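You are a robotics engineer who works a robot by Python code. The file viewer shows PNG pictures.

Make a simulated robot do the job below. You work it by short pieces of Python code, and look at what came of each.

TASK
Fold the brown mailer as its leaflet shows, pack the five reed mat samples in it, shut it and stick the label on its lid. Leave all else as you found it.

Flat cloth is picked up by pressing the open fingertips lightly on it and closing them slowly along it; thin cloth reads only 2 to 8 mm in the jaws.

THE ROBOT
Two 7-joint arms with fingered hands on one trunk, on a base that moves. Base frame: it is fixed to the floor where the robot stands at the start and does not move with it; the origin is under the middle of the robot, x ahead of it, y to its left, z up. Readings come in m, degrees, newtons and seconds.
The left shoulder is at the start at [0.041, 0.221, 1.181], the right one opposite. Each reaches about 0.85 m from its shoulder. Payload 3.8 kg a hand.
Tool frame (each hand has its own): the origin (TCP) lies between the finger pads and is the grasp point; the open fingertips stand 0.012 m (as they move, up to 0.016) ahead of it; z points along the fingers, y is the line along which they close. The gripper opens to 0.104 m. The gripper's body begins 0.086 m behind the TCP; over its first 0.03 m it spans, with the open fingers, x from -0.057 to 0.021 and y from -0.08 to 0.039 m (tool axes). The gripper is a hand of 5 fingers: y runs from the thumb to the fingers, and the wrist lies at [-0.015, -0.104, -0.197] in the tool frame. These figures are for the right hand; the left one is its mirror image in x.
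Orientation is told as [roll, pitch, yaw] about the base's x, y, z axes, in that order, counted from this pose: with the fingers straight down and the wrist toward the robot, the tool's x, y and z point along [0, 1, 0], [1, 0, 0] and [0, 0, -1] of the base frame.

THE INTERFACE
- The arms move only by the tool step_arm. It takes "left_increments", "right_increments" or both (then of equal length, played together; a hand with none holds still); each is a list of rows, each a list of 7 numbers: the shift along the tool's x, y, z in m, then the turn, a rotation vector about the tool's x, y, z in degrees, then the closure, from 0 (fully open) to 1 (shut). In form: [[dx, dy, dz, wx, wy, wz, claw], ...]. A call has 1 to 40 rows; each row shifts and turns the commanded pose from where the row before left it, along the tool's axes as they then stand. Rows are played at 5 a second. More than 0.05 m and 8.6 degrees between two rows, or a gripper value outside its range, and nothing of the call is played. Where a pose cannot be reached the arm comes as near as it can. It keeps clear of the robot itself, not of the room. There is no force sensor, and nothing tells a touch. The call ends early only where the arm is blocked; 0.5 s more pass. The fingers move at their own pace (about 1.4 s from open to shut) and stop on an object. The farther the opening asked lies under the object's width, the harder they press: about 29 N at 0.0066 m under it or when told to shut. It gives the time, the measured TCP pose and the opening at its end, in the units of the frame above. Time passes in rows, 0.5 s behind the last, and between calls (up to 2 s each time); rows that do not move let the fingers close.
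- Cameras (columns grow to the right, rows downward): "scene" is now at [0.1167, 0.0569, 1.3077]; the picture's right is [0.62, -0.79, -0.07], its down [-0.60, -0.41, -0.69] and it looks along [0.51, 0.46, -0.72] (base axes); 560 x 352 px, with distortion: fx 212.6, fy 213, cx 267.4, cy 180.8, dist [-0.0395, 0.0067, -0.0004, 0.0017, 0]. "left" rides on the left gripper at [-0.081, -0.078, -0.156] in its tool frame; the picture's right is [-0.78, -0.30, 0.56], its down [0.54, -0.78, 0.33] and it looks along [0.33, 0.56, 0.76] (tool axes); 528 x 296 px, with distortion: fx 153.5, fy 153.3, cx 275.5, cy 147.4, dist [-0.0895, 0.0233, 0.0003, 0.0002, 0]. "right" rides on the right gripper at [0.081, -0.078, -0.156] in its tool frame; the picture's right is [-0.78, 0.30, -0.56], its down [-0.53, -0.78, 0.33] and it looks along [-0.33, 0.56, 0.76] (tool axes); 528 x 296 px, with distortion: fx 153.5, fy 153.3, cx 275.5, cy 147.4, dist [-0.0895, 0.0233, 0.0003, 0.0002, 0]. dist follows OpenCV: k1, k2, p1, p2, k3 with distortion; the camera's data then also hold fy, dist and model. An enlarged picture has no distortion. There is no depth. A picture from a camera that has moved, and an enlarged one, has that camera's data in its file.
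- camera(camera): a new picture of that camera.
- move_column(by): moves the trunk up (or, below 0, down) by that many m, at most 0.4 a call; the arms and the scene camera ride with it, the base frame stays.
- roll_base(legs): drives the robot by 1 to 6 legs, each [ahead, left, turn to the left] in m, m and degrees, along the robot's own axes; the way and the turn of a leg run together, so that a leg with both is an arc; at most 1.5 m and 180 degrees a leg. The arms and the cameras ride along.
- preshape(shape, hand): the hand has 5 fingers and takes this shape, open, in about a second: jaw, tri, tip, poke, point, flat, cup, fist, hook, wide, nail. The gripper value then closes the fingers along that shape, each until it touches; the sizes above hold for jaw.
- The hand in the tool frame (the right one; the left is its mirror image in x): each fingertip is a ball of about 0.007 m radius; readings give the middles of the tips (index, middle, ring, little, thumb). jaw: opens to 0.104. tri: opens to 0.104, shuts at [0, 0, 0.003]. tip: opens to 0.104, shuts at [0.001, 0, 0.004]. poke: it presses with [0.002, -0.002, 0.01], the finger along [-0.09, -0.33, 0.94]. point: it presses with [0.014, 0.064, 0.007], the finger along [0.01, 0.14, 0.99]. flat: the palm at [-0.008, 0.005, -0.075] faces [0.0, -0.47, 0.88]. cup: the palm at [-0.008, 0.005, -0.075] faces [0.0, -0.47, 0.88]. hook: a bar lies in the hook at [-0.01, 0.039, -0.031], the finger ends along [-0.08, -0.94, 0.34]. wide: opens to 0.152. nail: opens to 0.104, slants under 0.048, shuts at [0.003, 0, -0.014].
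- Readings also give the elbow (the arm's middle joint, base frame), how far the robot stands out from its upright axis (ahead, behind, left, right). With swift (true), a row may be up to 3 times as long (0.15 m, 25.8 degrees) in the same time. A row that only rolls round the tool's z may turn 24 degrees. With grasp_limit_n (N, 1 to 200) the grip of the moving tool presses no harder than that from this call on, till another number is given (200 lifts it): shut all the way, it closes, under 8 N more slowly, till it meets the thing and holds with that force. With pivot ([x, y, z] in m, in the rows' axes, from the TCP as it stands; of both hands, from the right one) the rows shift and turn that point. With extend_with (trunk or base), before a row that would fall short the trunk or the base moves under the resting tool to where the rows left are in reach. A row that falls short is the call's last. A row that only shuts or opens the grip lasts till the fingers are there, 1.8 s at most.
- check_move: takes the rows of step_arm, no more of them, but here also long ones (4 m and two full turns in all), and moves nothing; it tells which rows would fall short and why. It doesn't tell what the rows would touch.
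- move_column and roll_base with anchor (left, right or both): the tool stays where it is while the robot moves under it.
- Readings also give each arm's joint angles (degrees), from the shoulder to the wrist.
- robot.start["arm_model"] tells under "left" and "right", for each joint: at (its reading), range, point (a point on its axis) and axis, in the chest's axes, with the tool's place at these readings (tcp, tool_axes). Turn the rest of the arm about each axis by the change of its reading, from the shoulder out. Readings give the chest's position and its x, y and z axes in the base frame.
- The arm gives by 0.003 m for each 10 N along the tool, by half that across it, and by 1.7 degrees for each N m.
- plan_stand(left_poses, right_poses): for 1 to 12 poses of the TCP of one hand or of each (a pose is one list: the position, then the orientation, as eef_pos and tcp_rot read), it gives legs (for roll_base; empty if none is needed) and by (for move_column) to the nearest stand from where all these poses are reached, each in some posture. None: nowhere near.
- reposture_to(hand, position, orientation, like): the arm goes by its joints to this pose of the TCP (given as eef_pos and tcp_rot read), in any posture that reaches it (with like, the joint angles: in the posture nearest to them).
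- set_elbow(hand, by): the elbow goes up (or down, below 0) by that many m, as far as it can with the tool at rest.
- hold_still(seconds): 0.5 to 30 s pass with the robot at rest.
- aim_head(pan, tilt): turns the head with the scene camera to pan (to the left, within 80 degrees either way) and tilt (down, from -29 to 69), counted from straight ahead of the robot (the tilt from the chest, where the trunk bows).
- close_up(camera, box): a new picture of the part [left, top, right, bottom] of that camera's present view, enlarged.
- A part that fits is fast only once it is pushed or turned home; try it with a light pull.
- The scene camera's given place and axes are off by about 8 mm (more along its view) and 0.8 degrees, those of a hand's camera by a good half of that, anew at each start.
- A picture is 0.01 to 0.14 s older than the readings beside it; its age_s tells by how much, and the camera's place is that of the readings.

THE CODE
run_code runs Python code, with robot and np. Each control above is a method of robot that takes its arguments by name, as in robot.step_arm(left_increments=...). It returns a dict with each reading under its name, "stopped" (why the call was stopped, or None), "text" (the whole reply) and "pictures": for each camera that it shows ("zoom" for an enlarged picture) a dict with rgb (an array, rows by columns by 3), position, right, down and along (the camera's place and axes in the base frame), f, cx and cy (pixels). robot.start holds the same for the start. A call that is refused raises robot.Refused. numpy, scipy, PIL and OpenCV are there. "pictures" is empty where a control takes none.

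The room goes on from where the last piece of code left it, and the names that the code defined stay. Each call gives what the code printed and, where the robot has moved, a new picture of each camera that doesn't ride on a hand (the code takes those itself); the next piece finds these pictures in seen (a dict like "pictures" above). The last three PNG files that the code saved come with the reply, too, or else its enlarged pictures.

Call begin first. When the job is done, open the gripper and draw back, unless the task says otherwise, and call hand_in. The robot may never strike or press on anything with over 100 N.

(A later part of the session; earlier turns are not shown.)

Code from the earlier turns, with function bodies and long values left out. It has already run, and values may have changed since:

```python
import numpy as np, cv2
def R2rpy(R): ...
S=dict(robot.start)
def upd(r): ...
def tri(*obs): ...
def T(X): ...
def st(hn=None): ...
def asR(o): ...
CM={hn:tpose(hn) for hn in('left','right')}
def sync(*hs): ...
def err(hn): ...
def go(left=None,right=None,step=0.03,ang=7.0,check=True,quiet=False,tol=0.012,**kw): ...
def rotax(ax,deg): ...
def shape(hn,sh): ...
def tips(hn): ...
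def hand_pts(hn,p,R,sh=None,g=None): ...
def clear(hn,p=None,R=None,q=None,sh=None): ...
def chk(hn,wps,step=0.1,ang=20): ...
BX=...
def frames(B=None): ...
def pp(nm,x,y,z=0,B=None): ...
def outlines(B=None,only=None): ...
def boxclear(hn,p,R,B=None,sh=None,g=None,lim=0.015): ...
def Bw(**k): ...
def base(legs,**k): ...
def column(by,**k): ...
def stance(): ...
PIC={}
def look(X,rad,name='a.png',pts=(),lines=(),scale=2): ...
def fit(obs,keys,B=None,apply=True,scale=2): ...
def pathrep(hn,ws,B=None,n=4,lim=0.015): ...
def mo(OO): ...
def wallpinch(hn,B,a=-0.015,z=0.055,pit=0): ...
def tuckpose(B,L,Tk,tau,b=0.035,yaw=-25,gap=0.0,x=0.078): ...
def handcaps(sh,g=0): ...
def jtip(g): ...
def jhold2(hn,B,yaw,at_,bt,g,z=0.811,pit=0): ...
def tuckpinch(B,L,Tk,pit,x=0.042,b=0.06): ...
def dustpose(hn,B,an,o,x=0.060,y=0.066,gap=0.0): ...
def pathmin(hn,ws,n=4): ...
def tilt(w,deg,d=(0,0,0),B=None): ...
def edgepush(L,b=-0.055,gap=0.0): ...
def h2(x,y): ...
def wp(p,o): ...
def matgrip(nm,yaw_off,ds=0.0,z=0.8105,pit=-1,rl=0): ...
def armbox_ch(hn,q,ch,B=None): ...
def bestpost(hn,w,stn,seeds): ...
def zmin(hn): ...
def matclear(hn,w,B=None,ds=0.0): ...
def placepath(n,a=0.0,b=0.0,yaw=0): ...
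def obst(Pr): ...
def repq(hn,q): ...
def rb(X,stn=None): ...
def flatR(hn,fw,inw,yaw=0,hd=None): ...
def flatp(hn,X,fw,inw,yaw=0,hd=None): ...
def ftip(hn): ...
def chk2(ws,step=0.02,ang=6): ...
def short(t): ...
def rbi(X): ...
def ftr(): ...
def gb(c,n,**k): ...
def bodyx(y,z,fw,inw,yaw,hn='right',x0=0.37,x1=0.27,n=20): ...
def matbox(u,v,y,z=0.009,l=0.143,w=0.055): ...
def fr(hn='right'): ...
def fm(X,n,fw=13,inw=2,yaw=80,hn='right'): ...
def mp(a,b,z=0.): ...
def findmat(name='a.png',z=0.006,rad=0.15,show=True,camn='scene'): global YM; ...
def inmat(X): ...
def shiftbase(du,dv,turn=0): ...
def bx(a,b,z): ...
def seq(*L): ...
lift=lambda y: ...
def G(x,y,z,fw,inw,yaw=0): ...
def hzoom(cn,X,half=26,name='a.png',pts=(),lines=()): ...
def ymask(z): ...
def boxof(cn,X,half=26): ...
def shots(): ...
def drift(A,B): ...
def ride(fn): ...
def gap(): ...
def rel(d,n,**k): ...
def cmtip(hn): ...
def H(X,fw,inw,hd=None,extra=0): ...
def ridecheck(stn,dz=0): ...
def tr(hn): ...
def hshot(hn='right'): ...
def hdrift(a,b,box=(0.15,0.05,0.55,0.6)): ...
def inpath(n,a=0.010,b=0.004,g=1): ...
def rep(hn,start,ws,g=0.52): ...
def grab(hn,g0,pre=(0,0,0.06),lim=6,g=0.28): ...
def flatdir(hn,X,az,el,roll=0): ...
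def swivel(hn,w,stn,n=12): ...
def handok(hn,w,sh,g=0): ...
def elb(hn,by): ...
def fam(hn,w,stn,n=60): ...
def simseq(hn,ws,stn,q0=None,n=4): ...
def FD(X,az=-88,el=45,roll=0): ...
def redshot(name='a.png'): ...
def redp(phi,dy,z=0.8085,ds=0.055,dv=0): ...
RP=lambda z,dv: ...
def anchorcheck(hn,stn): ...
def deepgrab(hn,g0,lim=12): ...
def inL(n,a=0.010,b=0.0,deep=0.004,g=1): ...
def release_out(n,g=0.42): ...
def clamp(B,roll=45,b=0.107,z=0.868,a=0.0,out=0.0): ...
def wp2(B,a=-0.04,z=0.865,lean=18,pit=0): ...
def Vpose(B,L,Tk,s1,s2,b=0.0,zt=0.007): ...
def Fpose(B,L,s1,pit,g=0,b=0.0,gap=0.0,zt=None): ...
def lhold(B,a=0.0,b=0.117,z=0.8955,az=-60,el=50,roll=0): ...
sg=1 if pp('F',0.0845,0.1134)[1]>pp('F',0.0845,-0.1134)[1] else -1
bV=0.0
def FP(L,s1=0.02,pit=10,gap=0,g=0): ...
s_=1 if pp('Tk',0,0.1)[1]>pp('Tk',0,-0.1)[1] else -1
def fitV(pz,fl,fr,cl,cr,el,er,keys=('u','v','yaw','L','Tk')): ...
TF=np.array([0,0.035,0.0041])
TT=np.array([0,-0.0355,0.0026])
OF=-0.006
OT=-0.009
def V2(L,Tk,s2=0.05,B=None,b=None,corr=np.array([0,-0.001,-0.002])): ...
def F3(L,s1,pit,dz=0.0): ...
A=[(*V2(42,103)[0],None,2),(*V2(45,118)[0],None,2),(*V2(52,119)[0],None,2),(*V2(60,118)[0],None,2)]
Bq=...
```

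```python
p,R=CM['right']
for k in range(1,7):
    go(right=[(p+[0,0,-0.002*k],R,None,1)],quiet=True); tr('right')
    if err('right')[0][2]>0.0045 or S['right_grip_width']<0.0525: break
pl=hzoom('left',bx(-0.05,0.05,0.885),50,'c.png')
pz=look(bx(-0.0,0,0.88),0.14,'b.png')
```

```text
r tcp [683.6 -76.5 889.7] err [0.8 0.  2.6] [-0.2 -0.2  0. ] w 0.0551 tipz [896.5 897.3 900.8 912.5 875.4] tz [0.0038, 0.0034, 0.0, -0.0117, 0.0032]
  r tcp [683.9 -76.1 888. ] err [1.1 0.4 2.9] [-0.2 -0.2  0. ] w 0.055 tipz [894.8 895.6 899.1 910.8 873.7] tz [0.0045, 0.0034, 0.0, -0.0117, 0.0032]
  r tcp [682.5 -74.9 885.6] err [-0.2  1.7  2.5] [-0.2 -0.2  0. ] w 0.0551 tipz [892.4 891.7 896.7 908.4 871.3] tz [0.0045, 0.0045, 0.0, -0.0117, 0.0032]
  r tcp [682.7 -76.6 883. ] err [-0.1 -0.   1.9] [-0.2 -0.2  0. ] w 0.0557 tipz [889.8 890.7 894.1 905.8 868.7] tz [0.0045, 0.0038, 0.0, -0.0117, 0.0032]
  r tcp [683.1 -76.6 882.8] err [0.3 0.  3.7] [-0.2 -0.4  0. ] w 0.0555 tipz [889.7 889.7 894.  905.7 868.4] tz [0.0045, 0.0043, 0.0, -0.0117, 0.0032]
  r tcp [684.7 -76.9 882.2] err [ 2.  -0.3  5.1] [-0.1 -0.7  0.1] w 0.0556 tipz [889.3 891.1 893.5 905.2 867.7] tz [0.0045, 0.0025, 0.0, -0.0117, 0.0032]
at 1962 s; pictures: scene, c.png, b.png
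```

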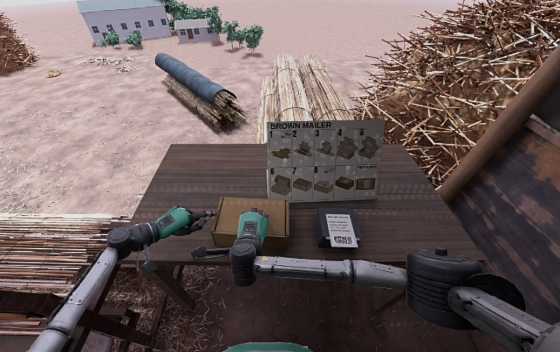

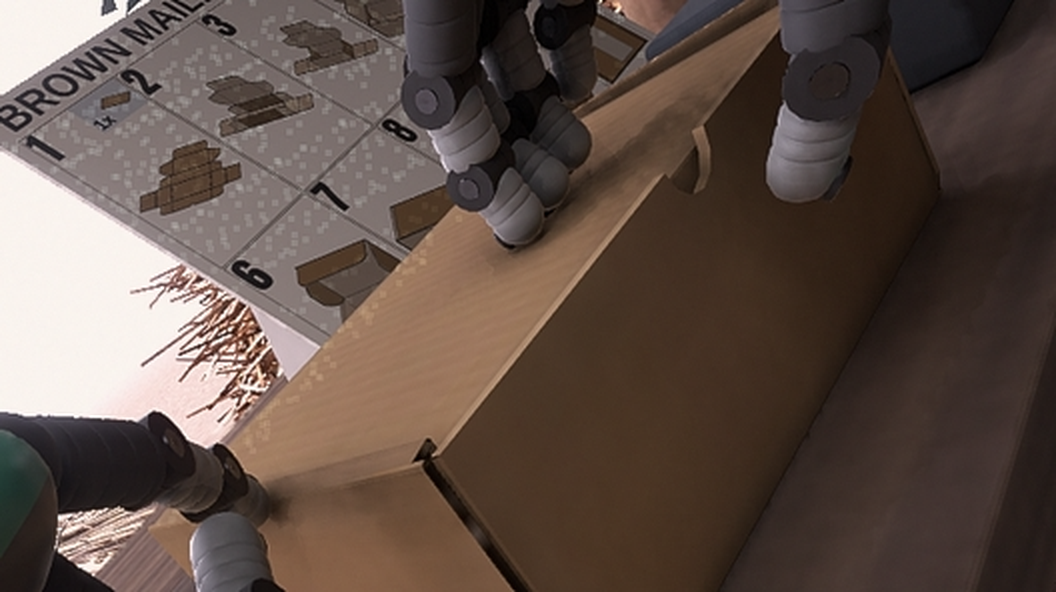

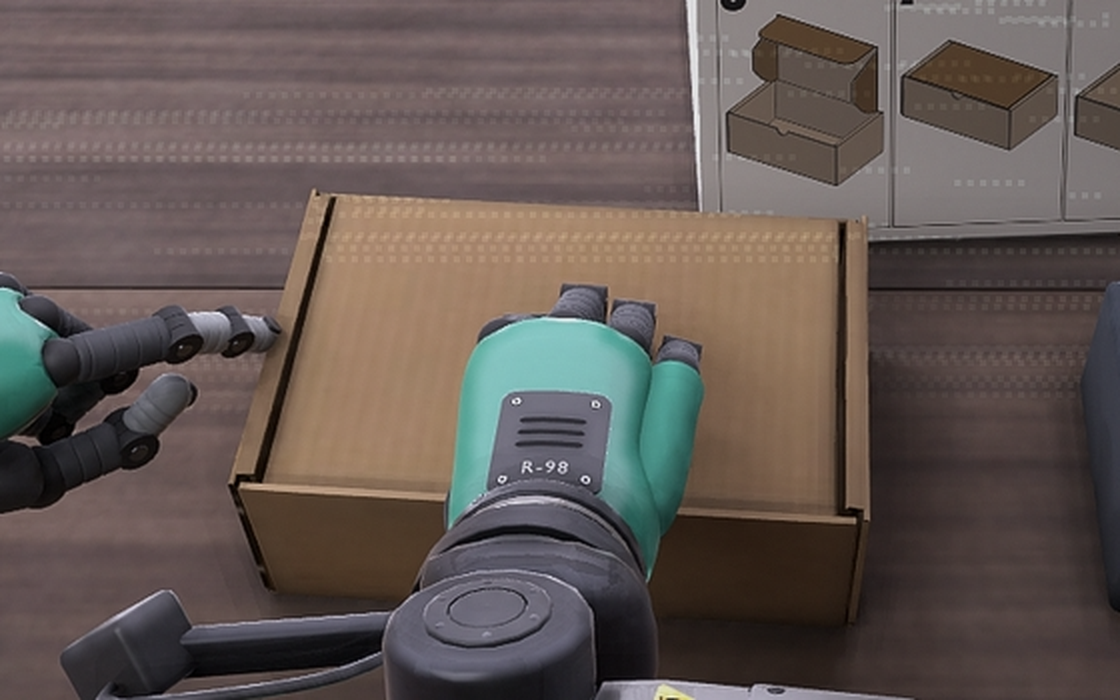

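```python
p,R=CM['left']; go(left=[(p+[0,0.002,0.012],R,None,3)],quiet=True); tr('left')
upd(robot.hold_still(seconds=25)); tr('right')
p,R=CM['right']; go(right=[(p+[0,0,0.006],R,None,2),(p+[0,0,0.03],R,None,4)],quiet=True); tr('right')
pl=hzoom('left',bx(-0.05,0.05,0.885),50,'c.png')
pz=look(bx(-0.0,0,0.88),0.14,'b.png')
```

```text
l tcp [720.1  90.  861.6] err [3.2 0.  0.1] [0.6 0.3 0.4] w 0.0 tipz [894.4 907.1 910.3 914.8 900.9] tz [-0.0008, -0.0577, -0.063, -0.0678, -0.027]
  r tcp [683.9 -74.8 883.1] err [1.1 1.7 6. ] [-0.2 -0.8 -0.1] w 0.0553 tipz [890.3 890.3 894.5 906.2 868.5] tz [0.0045, 0.0043, 0.0, -0.0117, 0.0032]
  r tcp [682.8 -74.9 908. ] err [-0.   1.7  0.9] [-0.2 -0.1  0. ] w 0.0551 tipz [914.7 914.8 919.  930.8 893.8] tz [0.0045, 0.0043, 0.0, -0.0117, 0.0032]
at 1991 s; pictures: scene, c.png, b.png
```

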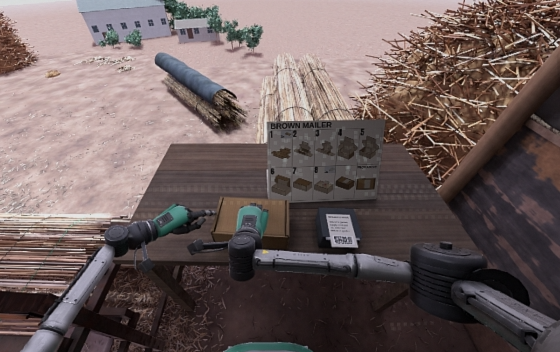

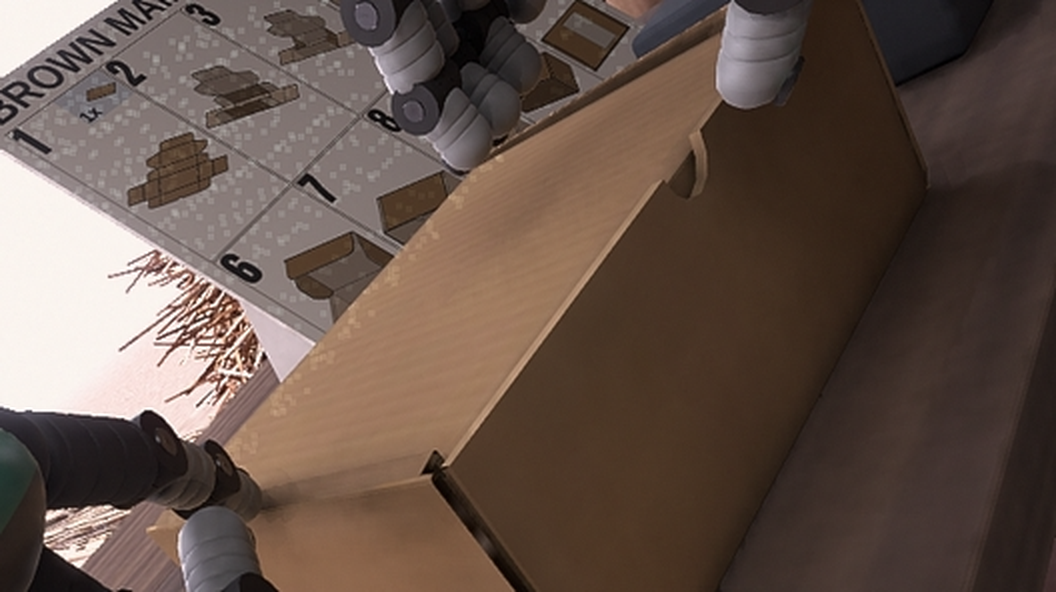

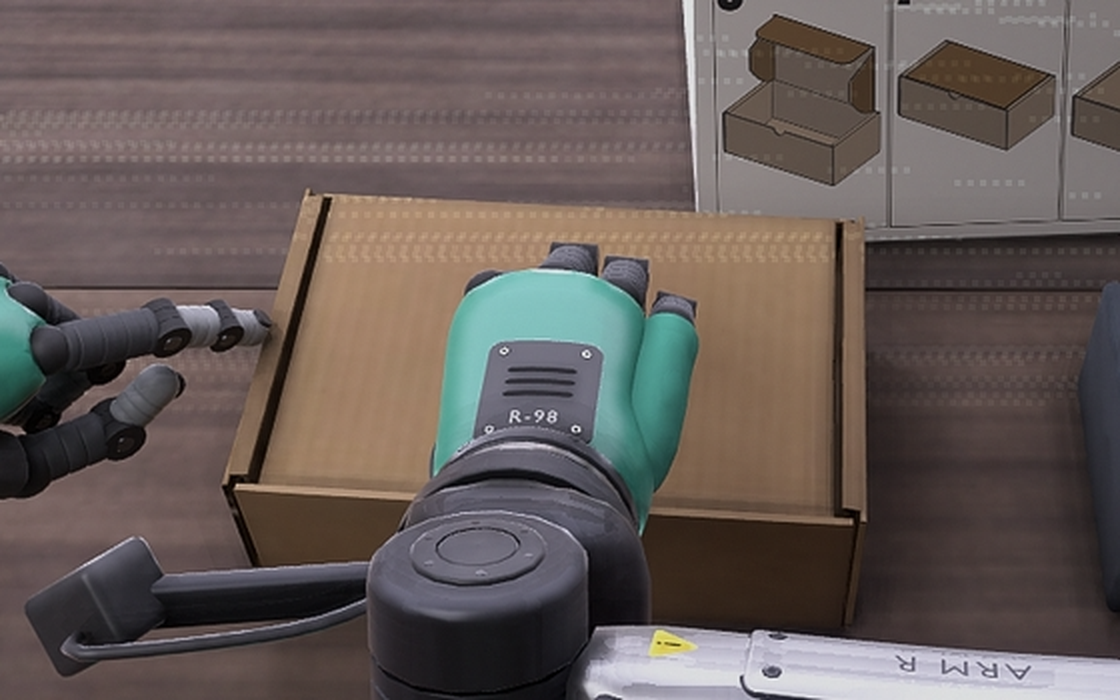

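```python
BX.update(L=93,Tk=87)
p,R=CM['left']; wl=(p+[-0.02,0.03,0.03],R)
pr,Rr=CM['right']
wr=[(pr+[-0.01,0,0.05],Rr),(np.array([0.56,-0.42,1.02]),asR([0,-30,0]))]
pathrep('right',wr); pathrep('left',[wl])
go(left=[wl],right=wr)
look(np.array([0.70,-0.36,0.885]),0.11,'a.png')
pz=look(bx(0,0,0.86),0.15,'b.png')
look(np.array([0.89,-0.42,0.88]),0.085,'c.png')
```

```text
right {} q [83, 110, -139, 142, -56, -41, 119] emax 0.0261
left {'SL': (9, 0.25), 'SL2': (8, 0.25), 'SL3': (14, 0.25)} q [-8, 34, 0, 90, 103, -48, -83] emax 0.0000
Traceback (most recent call last):
  File "code398", line 6, in <module>
    go(left=[wl],right=wr)
    ~~^^^^^^^^^^^^^^^^^^^^
  File "code12", line 24, in go
    raise Short('CHECK (chunk %d): '%i+t)
Short: CHECK (chunk 0): right hand would fall short: row 11, 12, 13, 14, 15 (row 11: joint 4 at its end (1 is at the shoulder); short by 0.02 m and 1.0 degrees; the last pose is in reach with the trunk moved by 0.05 m; with extend_with the robot looks for a place from which the rows are in reach)
left fingertips at the last pose, as now bent (base frame): [[0.633, 0.36, 0.924], [0.562, 0.418, 0.936], [0.563, 0.434, 0.94], [0.565, 0.445, 0.943], [0.595, 0.373, 0.931]]
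right fingertips at the last pose, as now bent (base frame): [[0.71, -0.136, 1.036], [0.717, -0.152, 1.036], [0.722, -0.167, 1.039], [0.724, -0.183, 1.05], [0.657, -0.167, 1.001]]
at 1991 s; pictures: scene
```

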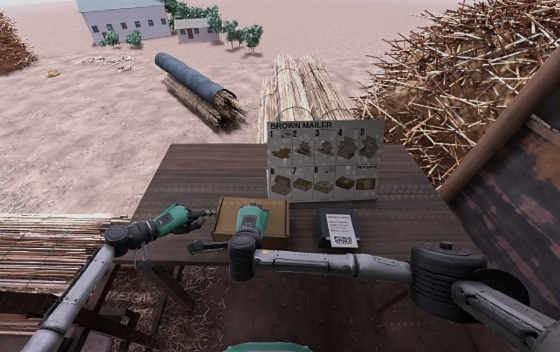

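```python
wr=[(pr+[-0.0,0,0.05],Rr),(np.array([0.70,-0.53,1.0]),asR([0,-25,-10]))]
pathrep('right',wr); print(chk('right',wr))
go(left=[wl],right=wr)
look(np.array([0.70,-0.36,0.885]),0.11,'a.png')
pz=look(bx(0,0,0.86),0.15,'b.png')
look(np.array([0.89,-0.44,0.88]),0.075,'c.png')
```

```text
right {} q [43, 93, -79, 121, -14, -38, 107] emax 0.0002
every row is in reach
left T [0.7    0.1212 0.891 ] [  0.2 -31.3 -47.8] w 0.0 q [-8, 34, 0, 90, 102, -47, -82] el [0.26 0.26 1.08] t 1995.6
   err mm [ 3.1  1.2 -0.5] deg [0.6 0.3 0.4]
right T [ 0.7007 -0.5284  1.0012] [  0.2 -25.   -9.9] w 0.0552 q [39, 93, -75, 121, -13, -37, 107] el [ 0.28 -0.64  1.32] t 1995.6
   err mm [0.7 1.6 1.2] deg [ 0.2 -0.   0.2]
at 1996 s; pictures: scene, a.png, b.png, c.png
```

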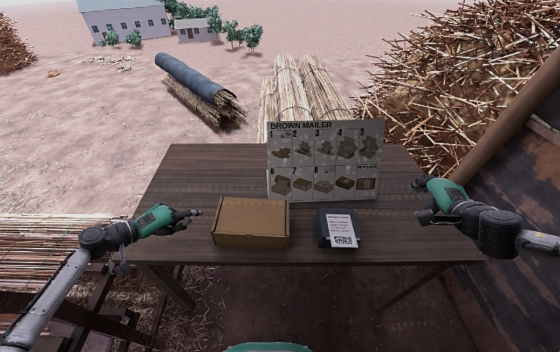

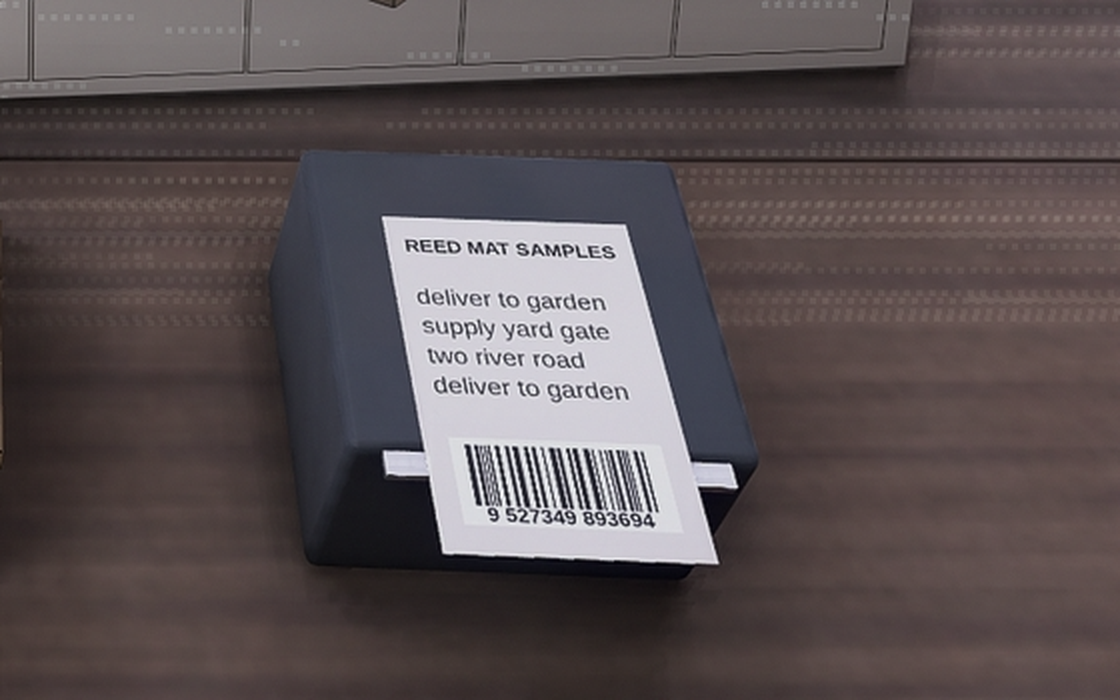

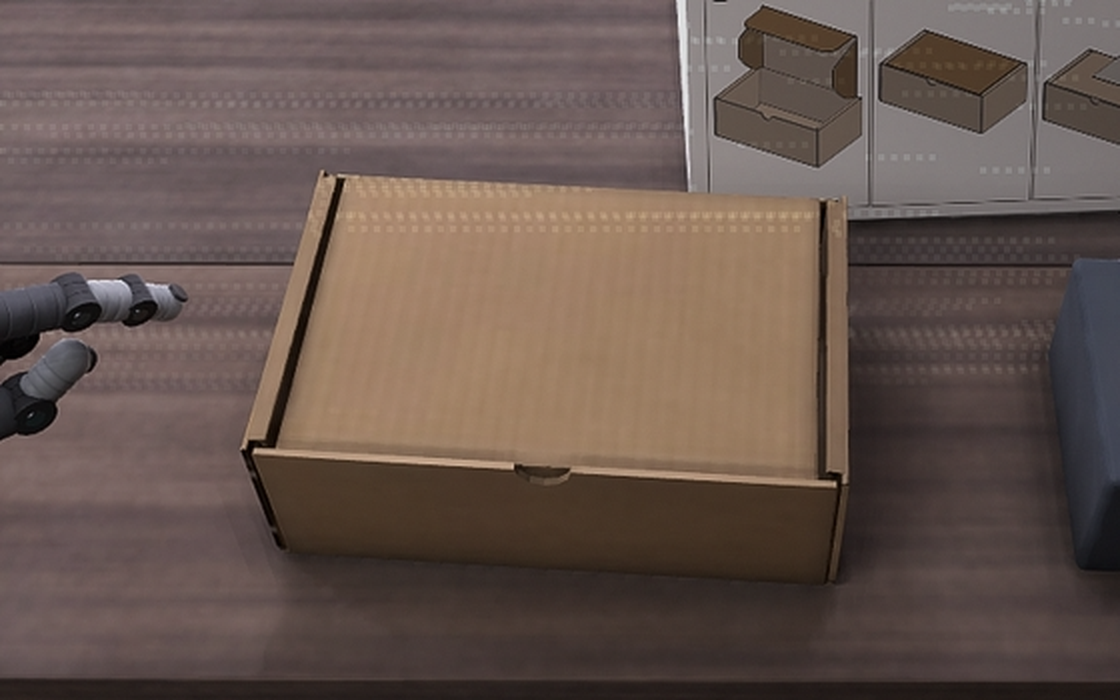

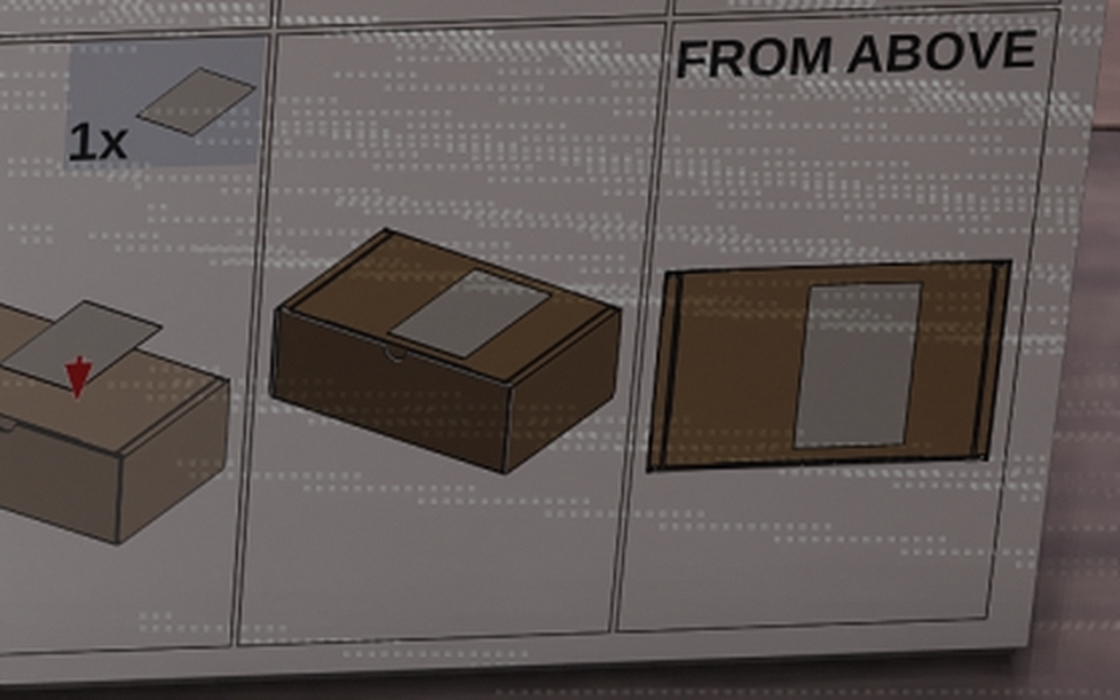

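```python
import cv2
Hh=cv2.getPerspectiveTransform(np.float32([[665,270],[1012,260],[989,461],[646,471]]),np.float32([[0.0715,0.1195],[0.0715,-0.1195],[-0.0715,-0.1195],[-0.0715,0.1195]]))
LP=cv2.perspectiveTransform(np.float32([[[811,286],[923,282],[904,444],[793,449]]]),Hh)[0]; print(LP.round(4),LP.mean(0))
pA=PIC['a.png']; cA=[(383,216),(626,224),(719,565),(442,553)]
for shp in('jaw','tip'):
    print(shp)
    for c in handcaps(shp,1.0)[6:]: print('  ',np.round(c[0],3),np.round(c[1],3),c[2])
pz=PIC['b.png']
fit([(pz,'F',0.0845,sg*0.1134,253,452),(pz,'F',0.0845,-sg*0.1134,838,485)],['u','v','yaw'])
ridecheck((0.11,-0.126,0))
```

```text
[[ 0.0572  0.0175]
 [ 0.0578 -0.0596]
 [-0.0575 -0.0588]
 [-0.0587  0.0184]] [-0.0003 -0.0206]
jaw
   [ 0.006  0.033 -0.085] [ 0.006  0.02  -0.037] 0.008
   [ 0.006  0.02  -0.037] [ 0.006  0.011 -0.013] 0.008
   [ 0.006  0.011 -0.013] [0.006 0.007 0.004] 0.008
   [-0.011  0.033 -0.085] [-0.011  0.02  -0.037] 0.009
   [-0.011  0.02  -0.037] [-0.011  0.011 -0.013] 0.009
   [-0.011  0.011 -0.013] [-0.011  0.007  0.004] 0.009
   [-0.028  0.033 -0.085] [-0.028  0.02  -0.039] 0.009
   [-0.028  0.02  -0.039] [-0.028  0.011 -0.016] 0.009
   [-0.028  0.011 -0.016] [-0.028  0.007 -0.   ] 0.009
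   [-0.044  0.033 -0.085] [-0.044  0.02  -0.046] 0.009
   [-0.044  0.02  -0.046] [-0.044  0.011 -0.027] 0.009
   [-0.044  0.011 -0.027] [-0.044  0.007 -0.013] 0.009
   [ 0.    -0.027 -0.1  ] [ 0.    -0.028 -0.055] 0.01
   [ 0.    -0.028 -0.055] [ 0.    -0.014 -0.02 ] 0.01
   [ 0.    -0.014 -0.02 ] [ 0.    -0.008  0.003] 0.01
tip
   [ 0.006  0.033 -0.085] [ 0.006  0.02  -0.037] 0.008
   [ 0.006  0.02  -0.037] [ 0.006  0.011 -0.013] 0.008
   [ 0.006  0.011 -0.013] [0.006 0.007 0.004] 0.008
   [-0.011  0.033 -0.085] [-0.011  0.036 -0.034] 0.009
   [-0.011  0.036 -0.034] [-0.011  0.006 -0.034] 0.009
   [-0.011  0.006 -0.034] [-0.011 -0.005 -0.055] 0.009
   [-0.028  0.033 -0.085] [-0.028  0.036 -0.034] 0.009
   [-0.028  0.036 -0.034] [-0.028  0.006 -0.034] 0.009
   [-0.028  0.006 -0.034] [-0.028 -0.005 -0.055] 0.009
   [-0.044  0.033 -0.085] [-0.044  0.036 -0.034] 0.009
   [-0.044  0.036 -0.034] [-0.044  0.006 -0.034] 0.009
   [-0.044  0.006 -0.034] [-0.044 -0.005 -0.055] 0.009
   [ 0.    -0.027 -0.1  ] [ 0.    -0.028 -0.055] 0.01
   [ 0.    -0.028 -0.055] [ 0.    -0.014 -0.02 ] 0.01
   [ 0.    -0.014 -0.02 ] [ 0.    -0.008  0.003] 0.01
{'u': 0.7446, 'v': -0.0792, 'yaw': -3.8219} rms px 0.3
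0.33 {'l': {'box': 0.039}, 'r': {}}
0.66 {'l': {'box': 0.059}, 'r': {}}
1.0 {'l': {}, 'r': {}}
at 1996 s; pictures: none, as the robot has not moved
```

```python
r=base([[-0.13,0,0]]); sync(); st(); print(stance())
pB=look(np.array([0.68,-0.36,0.885]),0.10,'a.png')
pR=hzoom('right',np.array([0.68,-0.36,0.885]),55,'b.png')
pL=hzoom('left',np.array([0.68,-0.36,0.885]),26,'c.png')
```

```text
base None [ 0.122 -0.13   0.   ] -0.2
left T [0.5666 0.1229 0.8912] [  0.  -31.2 -47.8] w 0.0 q [-8, 34, 0, 90, 102, -47, -82] el [0.13 0.26 1.08] t 1997.5
right T [ 0.5712 -0.5279  1.0004] [  0.2 -25.   -9.7] w 0.0552 q [39, 93, -75, 121, -13, -37, 107] el [ 0.15 -0.64  1.32] t 1997.5
(np.float64(0.12203069031844914), np.float64(-0.12986146703469345), -0.1999999999999993, 1.3226)
at 1998 s; pictures: scene, a.png, b.png, c.png
```

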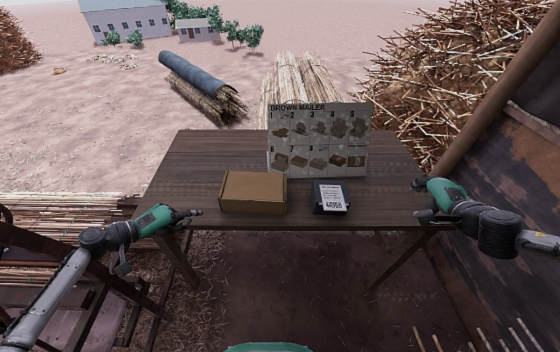

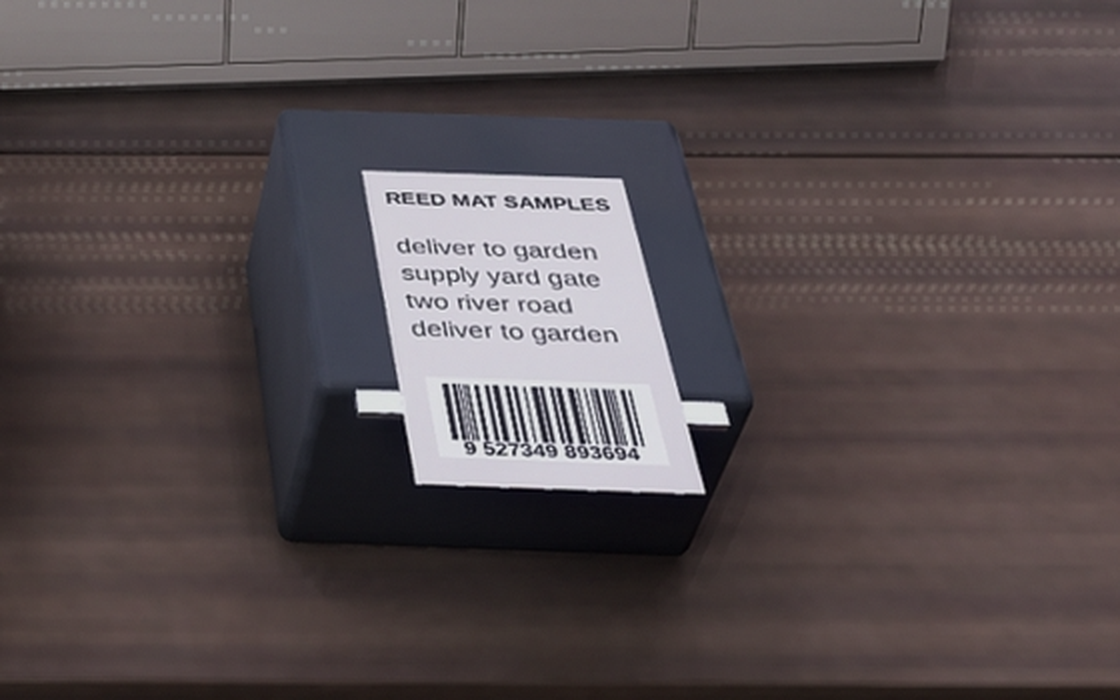

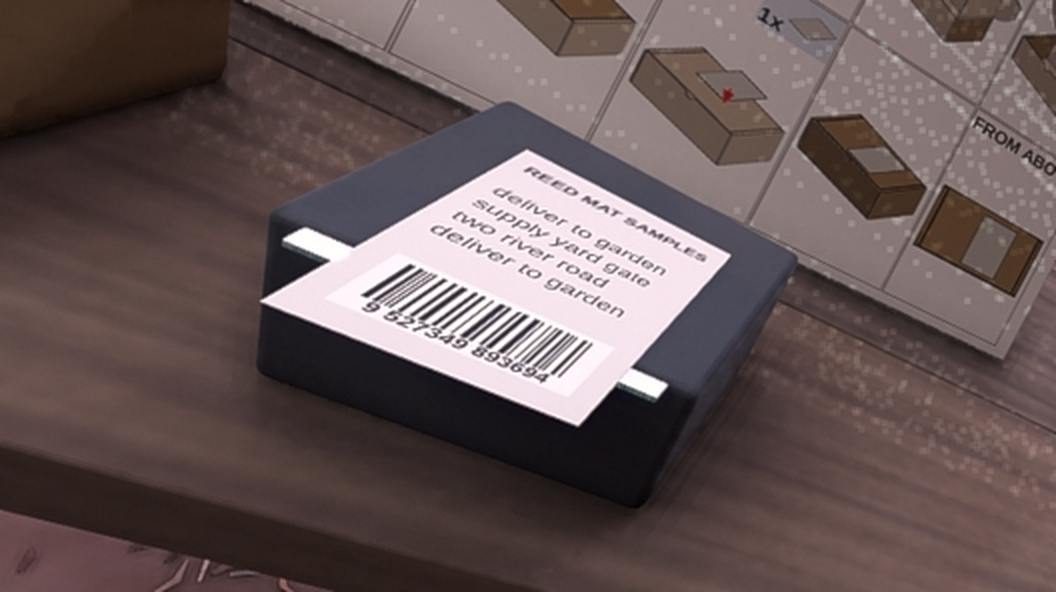

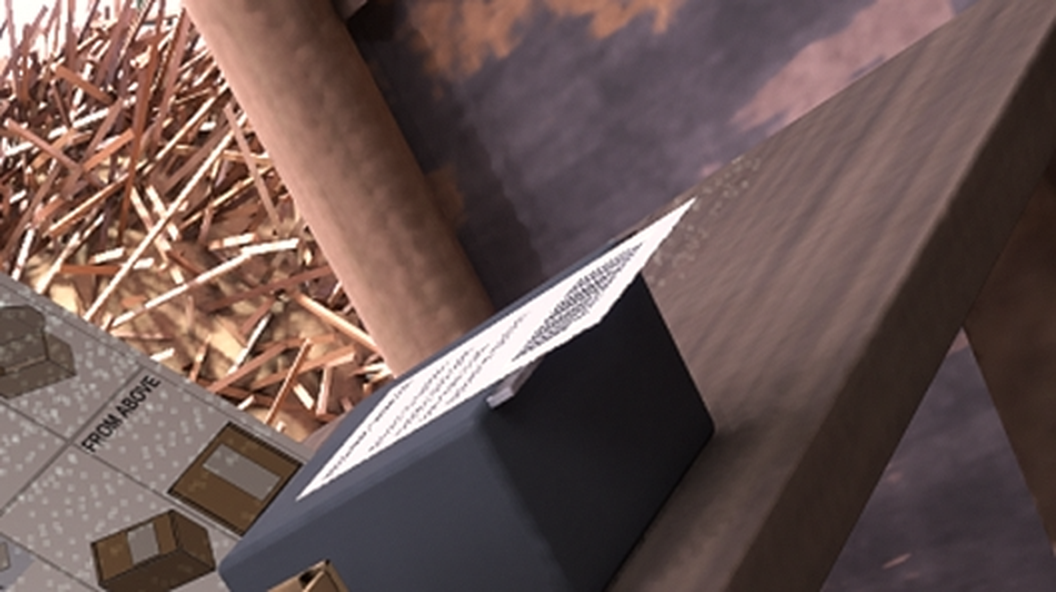

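```python
def hp(xy): return ((xy[0]+0.5)/2-0.5,(xy[1]+0.5)/2-0.5)
cB=[(362,170),(624,179),(705,494),(415,484)]
cR=[(527,149),(731,254),(581,427),(260,301)]
cL=[(296,499),None,(695,198),(599,323)]
for i in range(4):
    o=[(pA,hp(cA[i])),(pB,hp(cB[i]))]
    X1,r1=tri(*o); X2,r2=tri(*o,(pR,hp(cR[i])))
    s=f'{i} scene {T(X1).round(4)} +R {T(X2).round(4)} {np.round(r2,4)}'
    if cL[i]: X3,r3=tri(*o,(pL,hp(cL[i]))); s+=f' +L {T(X3).round(4)} {np.round(r3,4)}'
    print(s)
for nm,pic,c in (('lipL',(pA,pB,pR),((385,478),(357,412),(283,241))),('lipR',(pA,pB,pR),((737,489),(728,425),(657,396))),('baseFL',(pA,pB,pR),((310,563),(284,540),(259,372))),('baseFR',(pA,pB,pR),((686,579),(683,554),(638,506)))):
    X,r=tri(*[(p_,hp(x)) for p_,x in zip(pic,c)]); print(nm,T(X).round(4),np.round(r,4))
```

```text
0 scene [ 0.7498 -0.3179  0.8841] +R [ 0.7552 -0.3203  0.8785] [0.001  0.0008 0.0013] +L [ 0.754  -0.3203  0.8776] [0.0005 0.0016 0.002 ]
1 scene [ 0.7482 -0.3951  0.8818] +R [ 0.7485 -0.3953  0.882 ] [0.0003 0.0004 0.0008]
2 scene [ 0.6318 -0.3877  0.885 ] +R [ 0.6356 -0.3902  0.8815] [0.0018 0.0013 0.003 ] +L [ 0.6356 -0.3912  0.8774] [0.0003 0.0015 0.0015]
3 scene [ 0.637  -0.3127  0.8824] +R [ 0.6412 -0.3146  0.8785] [0.002  0.0013 0.0032] +L [ 0.6395 -0.3146  0.8768] [0.0004 0.0014 0.0018]
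lipL [ 0.6662 -0.304   0.8763] [0.0024 0.0009 0.0029]
lipR [ 0.6579 -0.402   0.8824] [0.0014 0.0013 0.0026]
baseFL [ 0.6759 -0.2963  0.8038] [0.0019 0.0013 0.0031]
baseFR [ 0.6665 -0.411   0.8107] [0.0018 0.0018 0.0034]
at 1998 s; pictures: none, as the robot has not moved
```

```python
LBf=np.array([0.6375,-0.3528,0.879]); LBy=-3.0
def lpick(depth=0.009,back=0.0,dz=0.0):
    R=asR([0,-90,LBy]); return (LBf+R[:,2]*(depth-0.0035-back)+[0,0,dz],R)
def lplace(th=15,dz=0.0,depth=0.009):
    R=asR([0,-90+th,BX['yaw']]); far=bx(0.057,-0.0206,0.887+dz)
    return (far-R[:,2]*(0.114-depth+0.0035),R)
def lpin(a=0.047,b=-0.0206,z=0.897,az=-50,el=30):
    return lhold(BX,a=a,b=b,z=z,az=az,el=el)
u0,v0,h0,_=stance()
for stn in ((u0,v0,0,1.2),(u0,v0-0.04,0,1.17)):
    print(stn)
    dz=stn[3]-stance()[3]
    ws=[('now',(CM['right'][0]+[0,0,dz],CM['right'][1])),('m',(np.array([0.56,-0.42,0.9]),asR([0,-60,-5]))),('pre',lpick(back=0.06)),('pick',lpick()),('up',(lpick(back=0.03,dz=0.07)[0],asR([0,-85,-3]))),('above',lplace(dz=0.04)),('place',lplace())]
    simseq('right',ws,stn)
    simseq('left',[('now',(CM['left'][0]+[0,0,0.05],CM['left'][1])),('above',lpin(z=0.95)),('pin',lpin())],stn)
A=hand_pts('left',*lpin(),'point',0);Bq=hand_pts('right',*lplace(),'jaw',0.9)
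print(float((np.linalg.norm(A[:,None,:3]-Bq[None,:,:3],axis=2)-A[:,None,3]-Bq[None,:,3]).min()),boxclear('left',*lpin(),BX,'point',0),boxclear('right',*lplace(),BX,'jaw',1.0))
```

```text
(np.float64(0.12203069031844914), np.float64(-0.12986146703469345), 0, 1.2)
   now (0.156, 'trestle') e0.000 [41, 97, -74, 125, -17, -39, 111] [ 0.16 -0.64  1.21]
   m (0.077, 'trestle') e0.000 [33, 78, -85, 124, -69, -76, 130] [ 0.2  -0.63  1.12]
   pre (0.058, 'trestle') e0.000 [32, 49, -87, 90, -95, -97, 136] [ 0.25 -0.55  1.  ]
   pick (0.059, 'trestle') e0.000 [36, 44, -85, 81, -93, -91, 141] [ 0.28 -0.53  1.  ]
   up (0.072, 'trestle') e0.000 [37, 58, -84, 107, -87, -86, 129] [ 0.25 -0.58  1.04]
   above (0.116, 'trestle') e0.000 [45, 14, -80, 84, -73, -78, 104] [ 0.35 -0.39  0.98]
   place (0.106, 'table') e0.000 [43, 11, -82, 76, -76, -79, 111] [ 0.34 -0.38  0.97]
   now (0.112, 'roller') e0.000 [-14, 51, 15, 118, 101, -46, -52] [0.13 0.32 1.02]
   above (0.116, 'box') e0.000 [46, 25, -31, 72, 84, -47, -50] [0.35 0.2  1.01]
   pin (0.074, 'box') e0.000 [44, 22, -30, 65, 88, -45, -60] [0.35 0.19 0.99]
(np.float64(0.12203069031844914), np.float64(-0.16986146703469346), 0, 1.17)
   now (0.127, 'trestle') e0.000 [41, 94, -74, 130, -15, -46, 108] [ 0.18 -0.68  1.16]
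   m (0.077, 'trestle') e0.000 [33, 76, -82, 132, -66, -78, 120] [ 0.21 -0.67  1.08]
   pre (0.035, 'trestle') e0.000 [32, 48, -86, 99, -97, -95, 128] [ 0.26 -0.59  0.97]
   pick (0.036, 'trestle') e0.000 [37, 44, -83, 90, -93, -90, 132] [ 0.29 -0.57  0.97]
   up (0.053, 'trestle') e0.000 [37, 56, -81, 114, -86, -85, 120] [ 0.27 -0.62  1.01]
   above (0.075, 'trestle') e0.000 [46, 8, -78, 84, -73, -78, 98] [ 0.36 -0.4   0.94]
   place (0.105, 'table') e0.000 [45, 6, -80, 77, -76, -79, 104] [ 0.35 -0.39  0.94]
   now (0.112, 'roller') e0.000 [-18, 53, 26, 117, 109, -52, -54] [0.12 0.29 1.01]
   above (0.117, 'box') e0.000 [48, 33, -32, 77, 90, -48, -48] [0.35 0.2  0.99]
   pin (0.074, 'box') e0.000 [45, 30, -32, 72, 93, -46, -57] [0.35 0.18 0.98]
0.04464997160871848 {'L': (-1, (-12, 63, 1))} {'F': (7, (0, -14, -20)), 'L': (8, (0, -8, 3)), 'Tk': (10, (0, -11, -8))}
at 1998 s; pictures: none, as the robot has not moved
```

```python
r=column(-0.12,anchor='both'); print(stance()); st()
m=(np.array([0.56,-0.42,0.93]),asR([0,-60,-5]))
pre=lpick(back=0.05)
pathrep('right',[m,pre]); print(chk('right',[m,pre]))
go(right=[(*m,0.7)]); print({k:float(v) for k,v in clear('right')[2].items() if v<0.1})
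elb('right',-0.04); elb('right',-0.04)
pathrep('right',[pre])
```

```text
col None [ 0.12  -0.126  1.202] [-0.272, 0.184]
(np.float64(0.12234542762004949), np.float64(-0.12989213348185194), -0.1999999999999993, 1.2019)
left T [0.5674 0.1232 0.8923] [  0.3 -31.3 -47.8] w 0.0 q [-14, 46, 10, 113, 100, -46, -60] el [0.12 0.31 1.  ] t 2000.0
right T [ 0.5711 -0.5263  1.0034] [  0.3 -25.1  -9.6] w 0.0552 q [45, 112, -60, 135, 14, -34, 93] el [ 0.11 -0.63  1.27] t 2000.0
right {'disp': (14, 2.0), 'table': (44, 2.0)} q [39, 48, -96, 89, -90, -100, 138] emax 0.0002
every row is in reach
right T [ 0.5593 -0.4183  0.9316] [  0.  -60.1  -5.2] w 0.0307 q [41, 82, -92, 129, -66, -76, 128] el [ 0.2  -0.63  1.14] t 2001.8
   err mm [-0.7  1.7  1.6] deg [-0.  -0.1 -0.2]
{'disp': 0.064}
right T [ 0.5593 -0.4186  0.9312] [ -0.1 -59.7  -5.2] w 0.0307 q [-19, 75, -28, 130, -71, -65, 124] el [ 0.14 -0.63  1.11] t 2003.7
   err [-0.7  1.4  1.2] {} {}
right T [ 0.5596 -0.4199  0.932 ] [ -0.1 -59.7  -5.2] w 0.0307 q [-31, 64, -12, 130, -76, -54, 120] el [ 0.11 -0.61  1.07] t 2004.8
   err [-0.4  0.1  2. ] {} {}
right {'disp': (14, 1.0), 'trestle': (43, 1.0)} q [-1, 35, -39, 89, -124, -73, 146] emax 0.0002
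at 2005 s; pictures: scene
```

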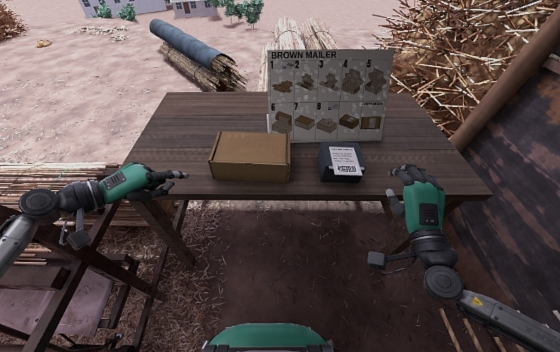

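```python
half=((m[0]+pre[0])/2,asR([0,-75,-4]))
go(right=[half]); print({k:float(v) for k,v in clear('right')[2].items() if v<0.1})
pathrep('right',[pre])
go(right=[pre]); print({k:float(v) for k,v in clear('right')[2].items() if v<0.1}); print(S['right_fingertips'],tips('right').round(4))
LC=np.array([[0.754,-0.320,0.879],[0.749,-0.395,0.879],[0.635,-0.391,0.879],[0.640,-0.3146,0.879]])
pL=hzoom('left',np.array([0.63,-0.355,0.88]),26,'c.png',pts=np.vstack([tips('right'),LC]))
pR=hzoom('right',np.array([0.63,-0.355,0.88]),50,'b.png',pts=np.vstack([tips('right'),LC]))
pB=look(np.array([0.63,-0.355,0.88]),0.09,'a.png',pts=np.vstack([tips('right'),LC]))
```

```text
right T [ 0.5755 -0.3849  0.907 ] [  0.5 -75.1  -4.3] w 0.0307 q [-15, 49, -29, 112, -105, -60, 134] el [ 0.11 -0.56  1.  ] t 2006.6
   err mm [-1.   0.4  2.5] deg [ 0.1 -0.1  0.2]
{'disp': 0.038, 'table': 0.09, 'trestle': 0.077}
right {'disp': (14, 1.0), 'trestle': (43, 1.0)} q [-1, 35, -39, 89, -124, -73, 146] emax 0.0000
right T [ 0.5911 -0.3506  0.8803] [ 94.4 -89.9 -97.3] w 0.0307 q [-1, 36, -39, 89, -124, -73, 146] el [ 0.16 -0.5   0.95] t 2007.7
   err mm [-2.  -0.2  1.3] deg [ 0.1 -0.   0.1]
{'disp': 0.016, 'table': 0.056, 'trestle': 0.043}
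[[0.0062, 0.0233, 0.0044], [-0.0119, 0.0232, 0.004], [-0.0263, 0.0231, 0.0015], [-0.0434, 0.025, -0.0119], [0.0002, -0.0236, 0.0025]] [[ 0.5958 -0.3447  0.9036]
 [ 0.5945 -0.3628  0.9035]
 [ 0.5913 -0.377   0.9034]
 [ 0.577  -0.3934  0.9052]
 [ 0.5936 -0.3505  0.8567]]
at 2008 s; pictures: scene, c.png, b.png, a.png
```

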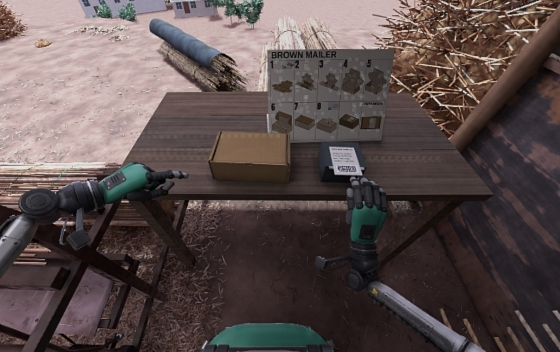

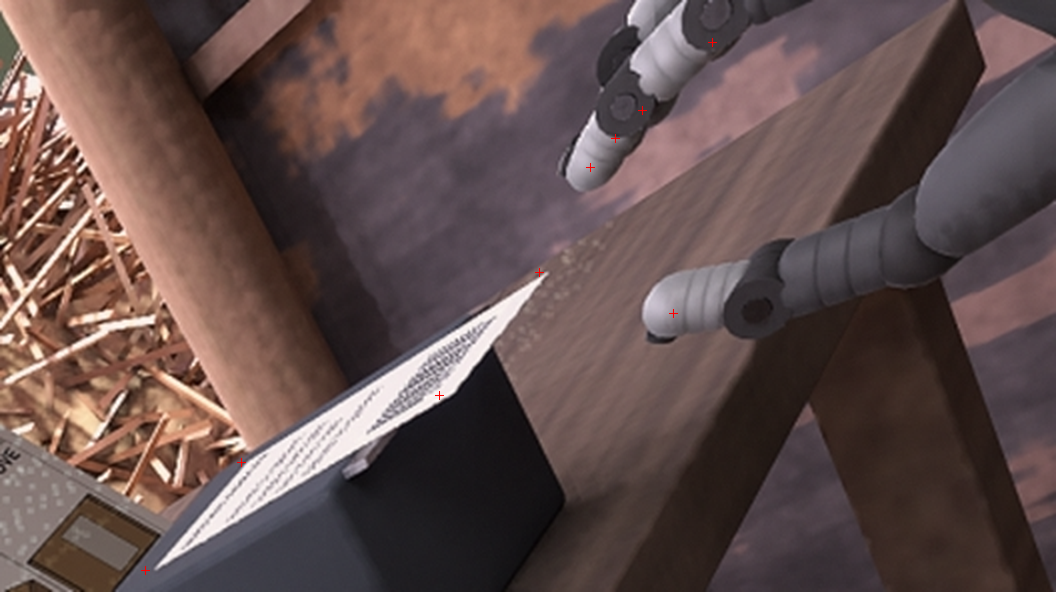

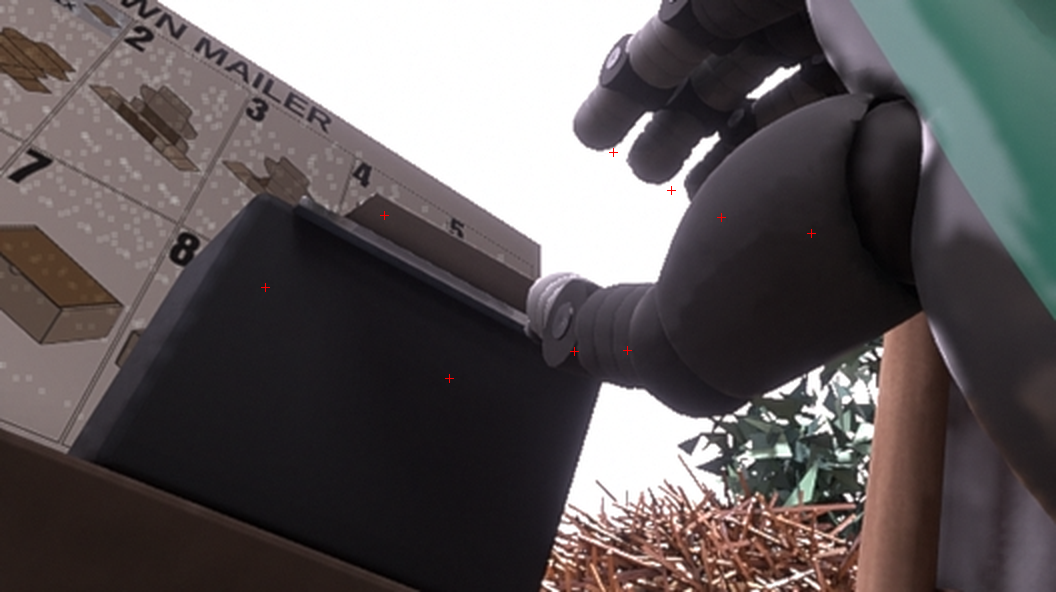

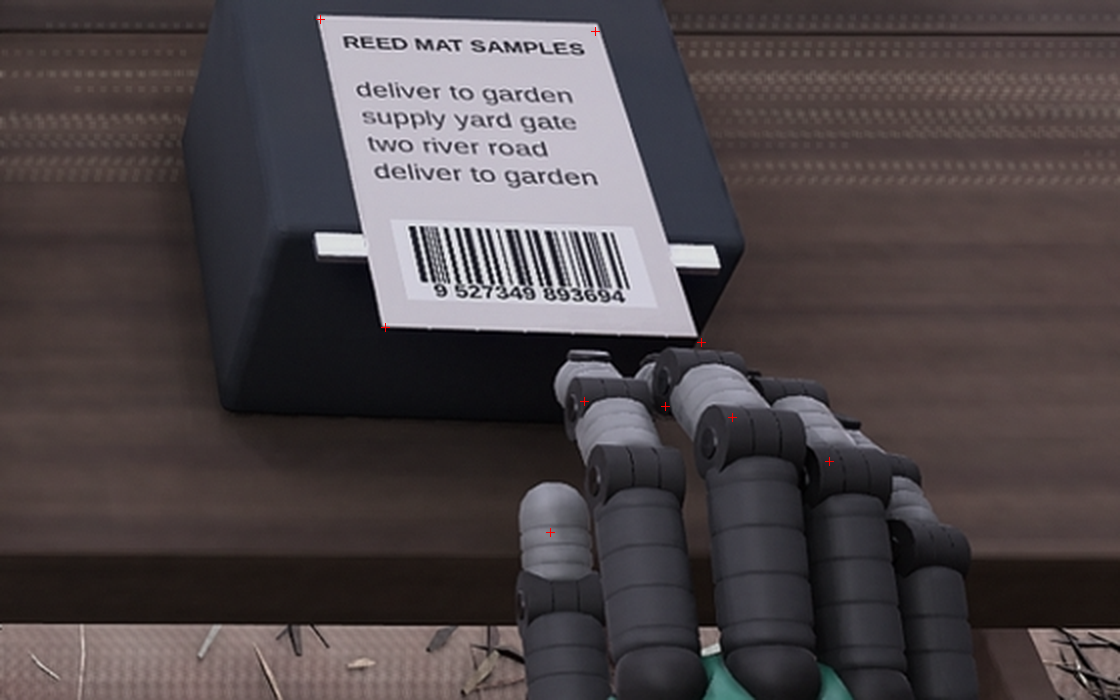

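```python
shape('right','tri'); go(right=[(None,None,0.75,2)],quiet=True); print(S['right_fingertips'],S['right_grip_width'])
pk=lpick(depth=0.0095); pk=(pk[0]+[0.0015,0.001,-0.0012],pk[1])
go(right=[(pk[0]-[0.015,0,0],pk[1],None,3),(*pk,None,3)]); print(tips('right').round(4))
pL=hzoom('left',np.array([0.645,-0.355,0.88]),26,'c.png',pts=np.vstack([tips('right'),LC]))
pR=hzoom('right',np.array([0.645,-0.355,0.88]),40,'b.png')
pB=look(np.array([0.65,-0.355,0.88]),0.075,'a.png')
```

```text
[[0.0087, 0.0197, 0.0042], [-0.0096, 0.0192, 0.0041], [-0.0247, -0.007, -0.0557], [-0.0358, -0.0084, -0.0619], [-0.0002, -0.0189, 0.0022]] 0.0256
right T [ 0.645  -0.3518  0.8784] [ 132.7  -89.9 -135.7] w 0.026 q [8, 32, -40, 80, -123, -70, 149] el [ 0.19 -0.48  0.94] t 2012.2
   err mm [-0.   0.3  0.6] deg [ 0.1 -0.1 -0. ]
[[ 0.6492 -0.3451  0.8992]
 [ 0.6477 -0.3613  0.8995]
 [ 0.5887 -0.374   0.8716]
 [ 0.5813 -0.3843  0.8699]
 [ 0.6477 -0.352   0.8567]]
at 2012 s; pictures: scene, c.png, b.png, a.png
```

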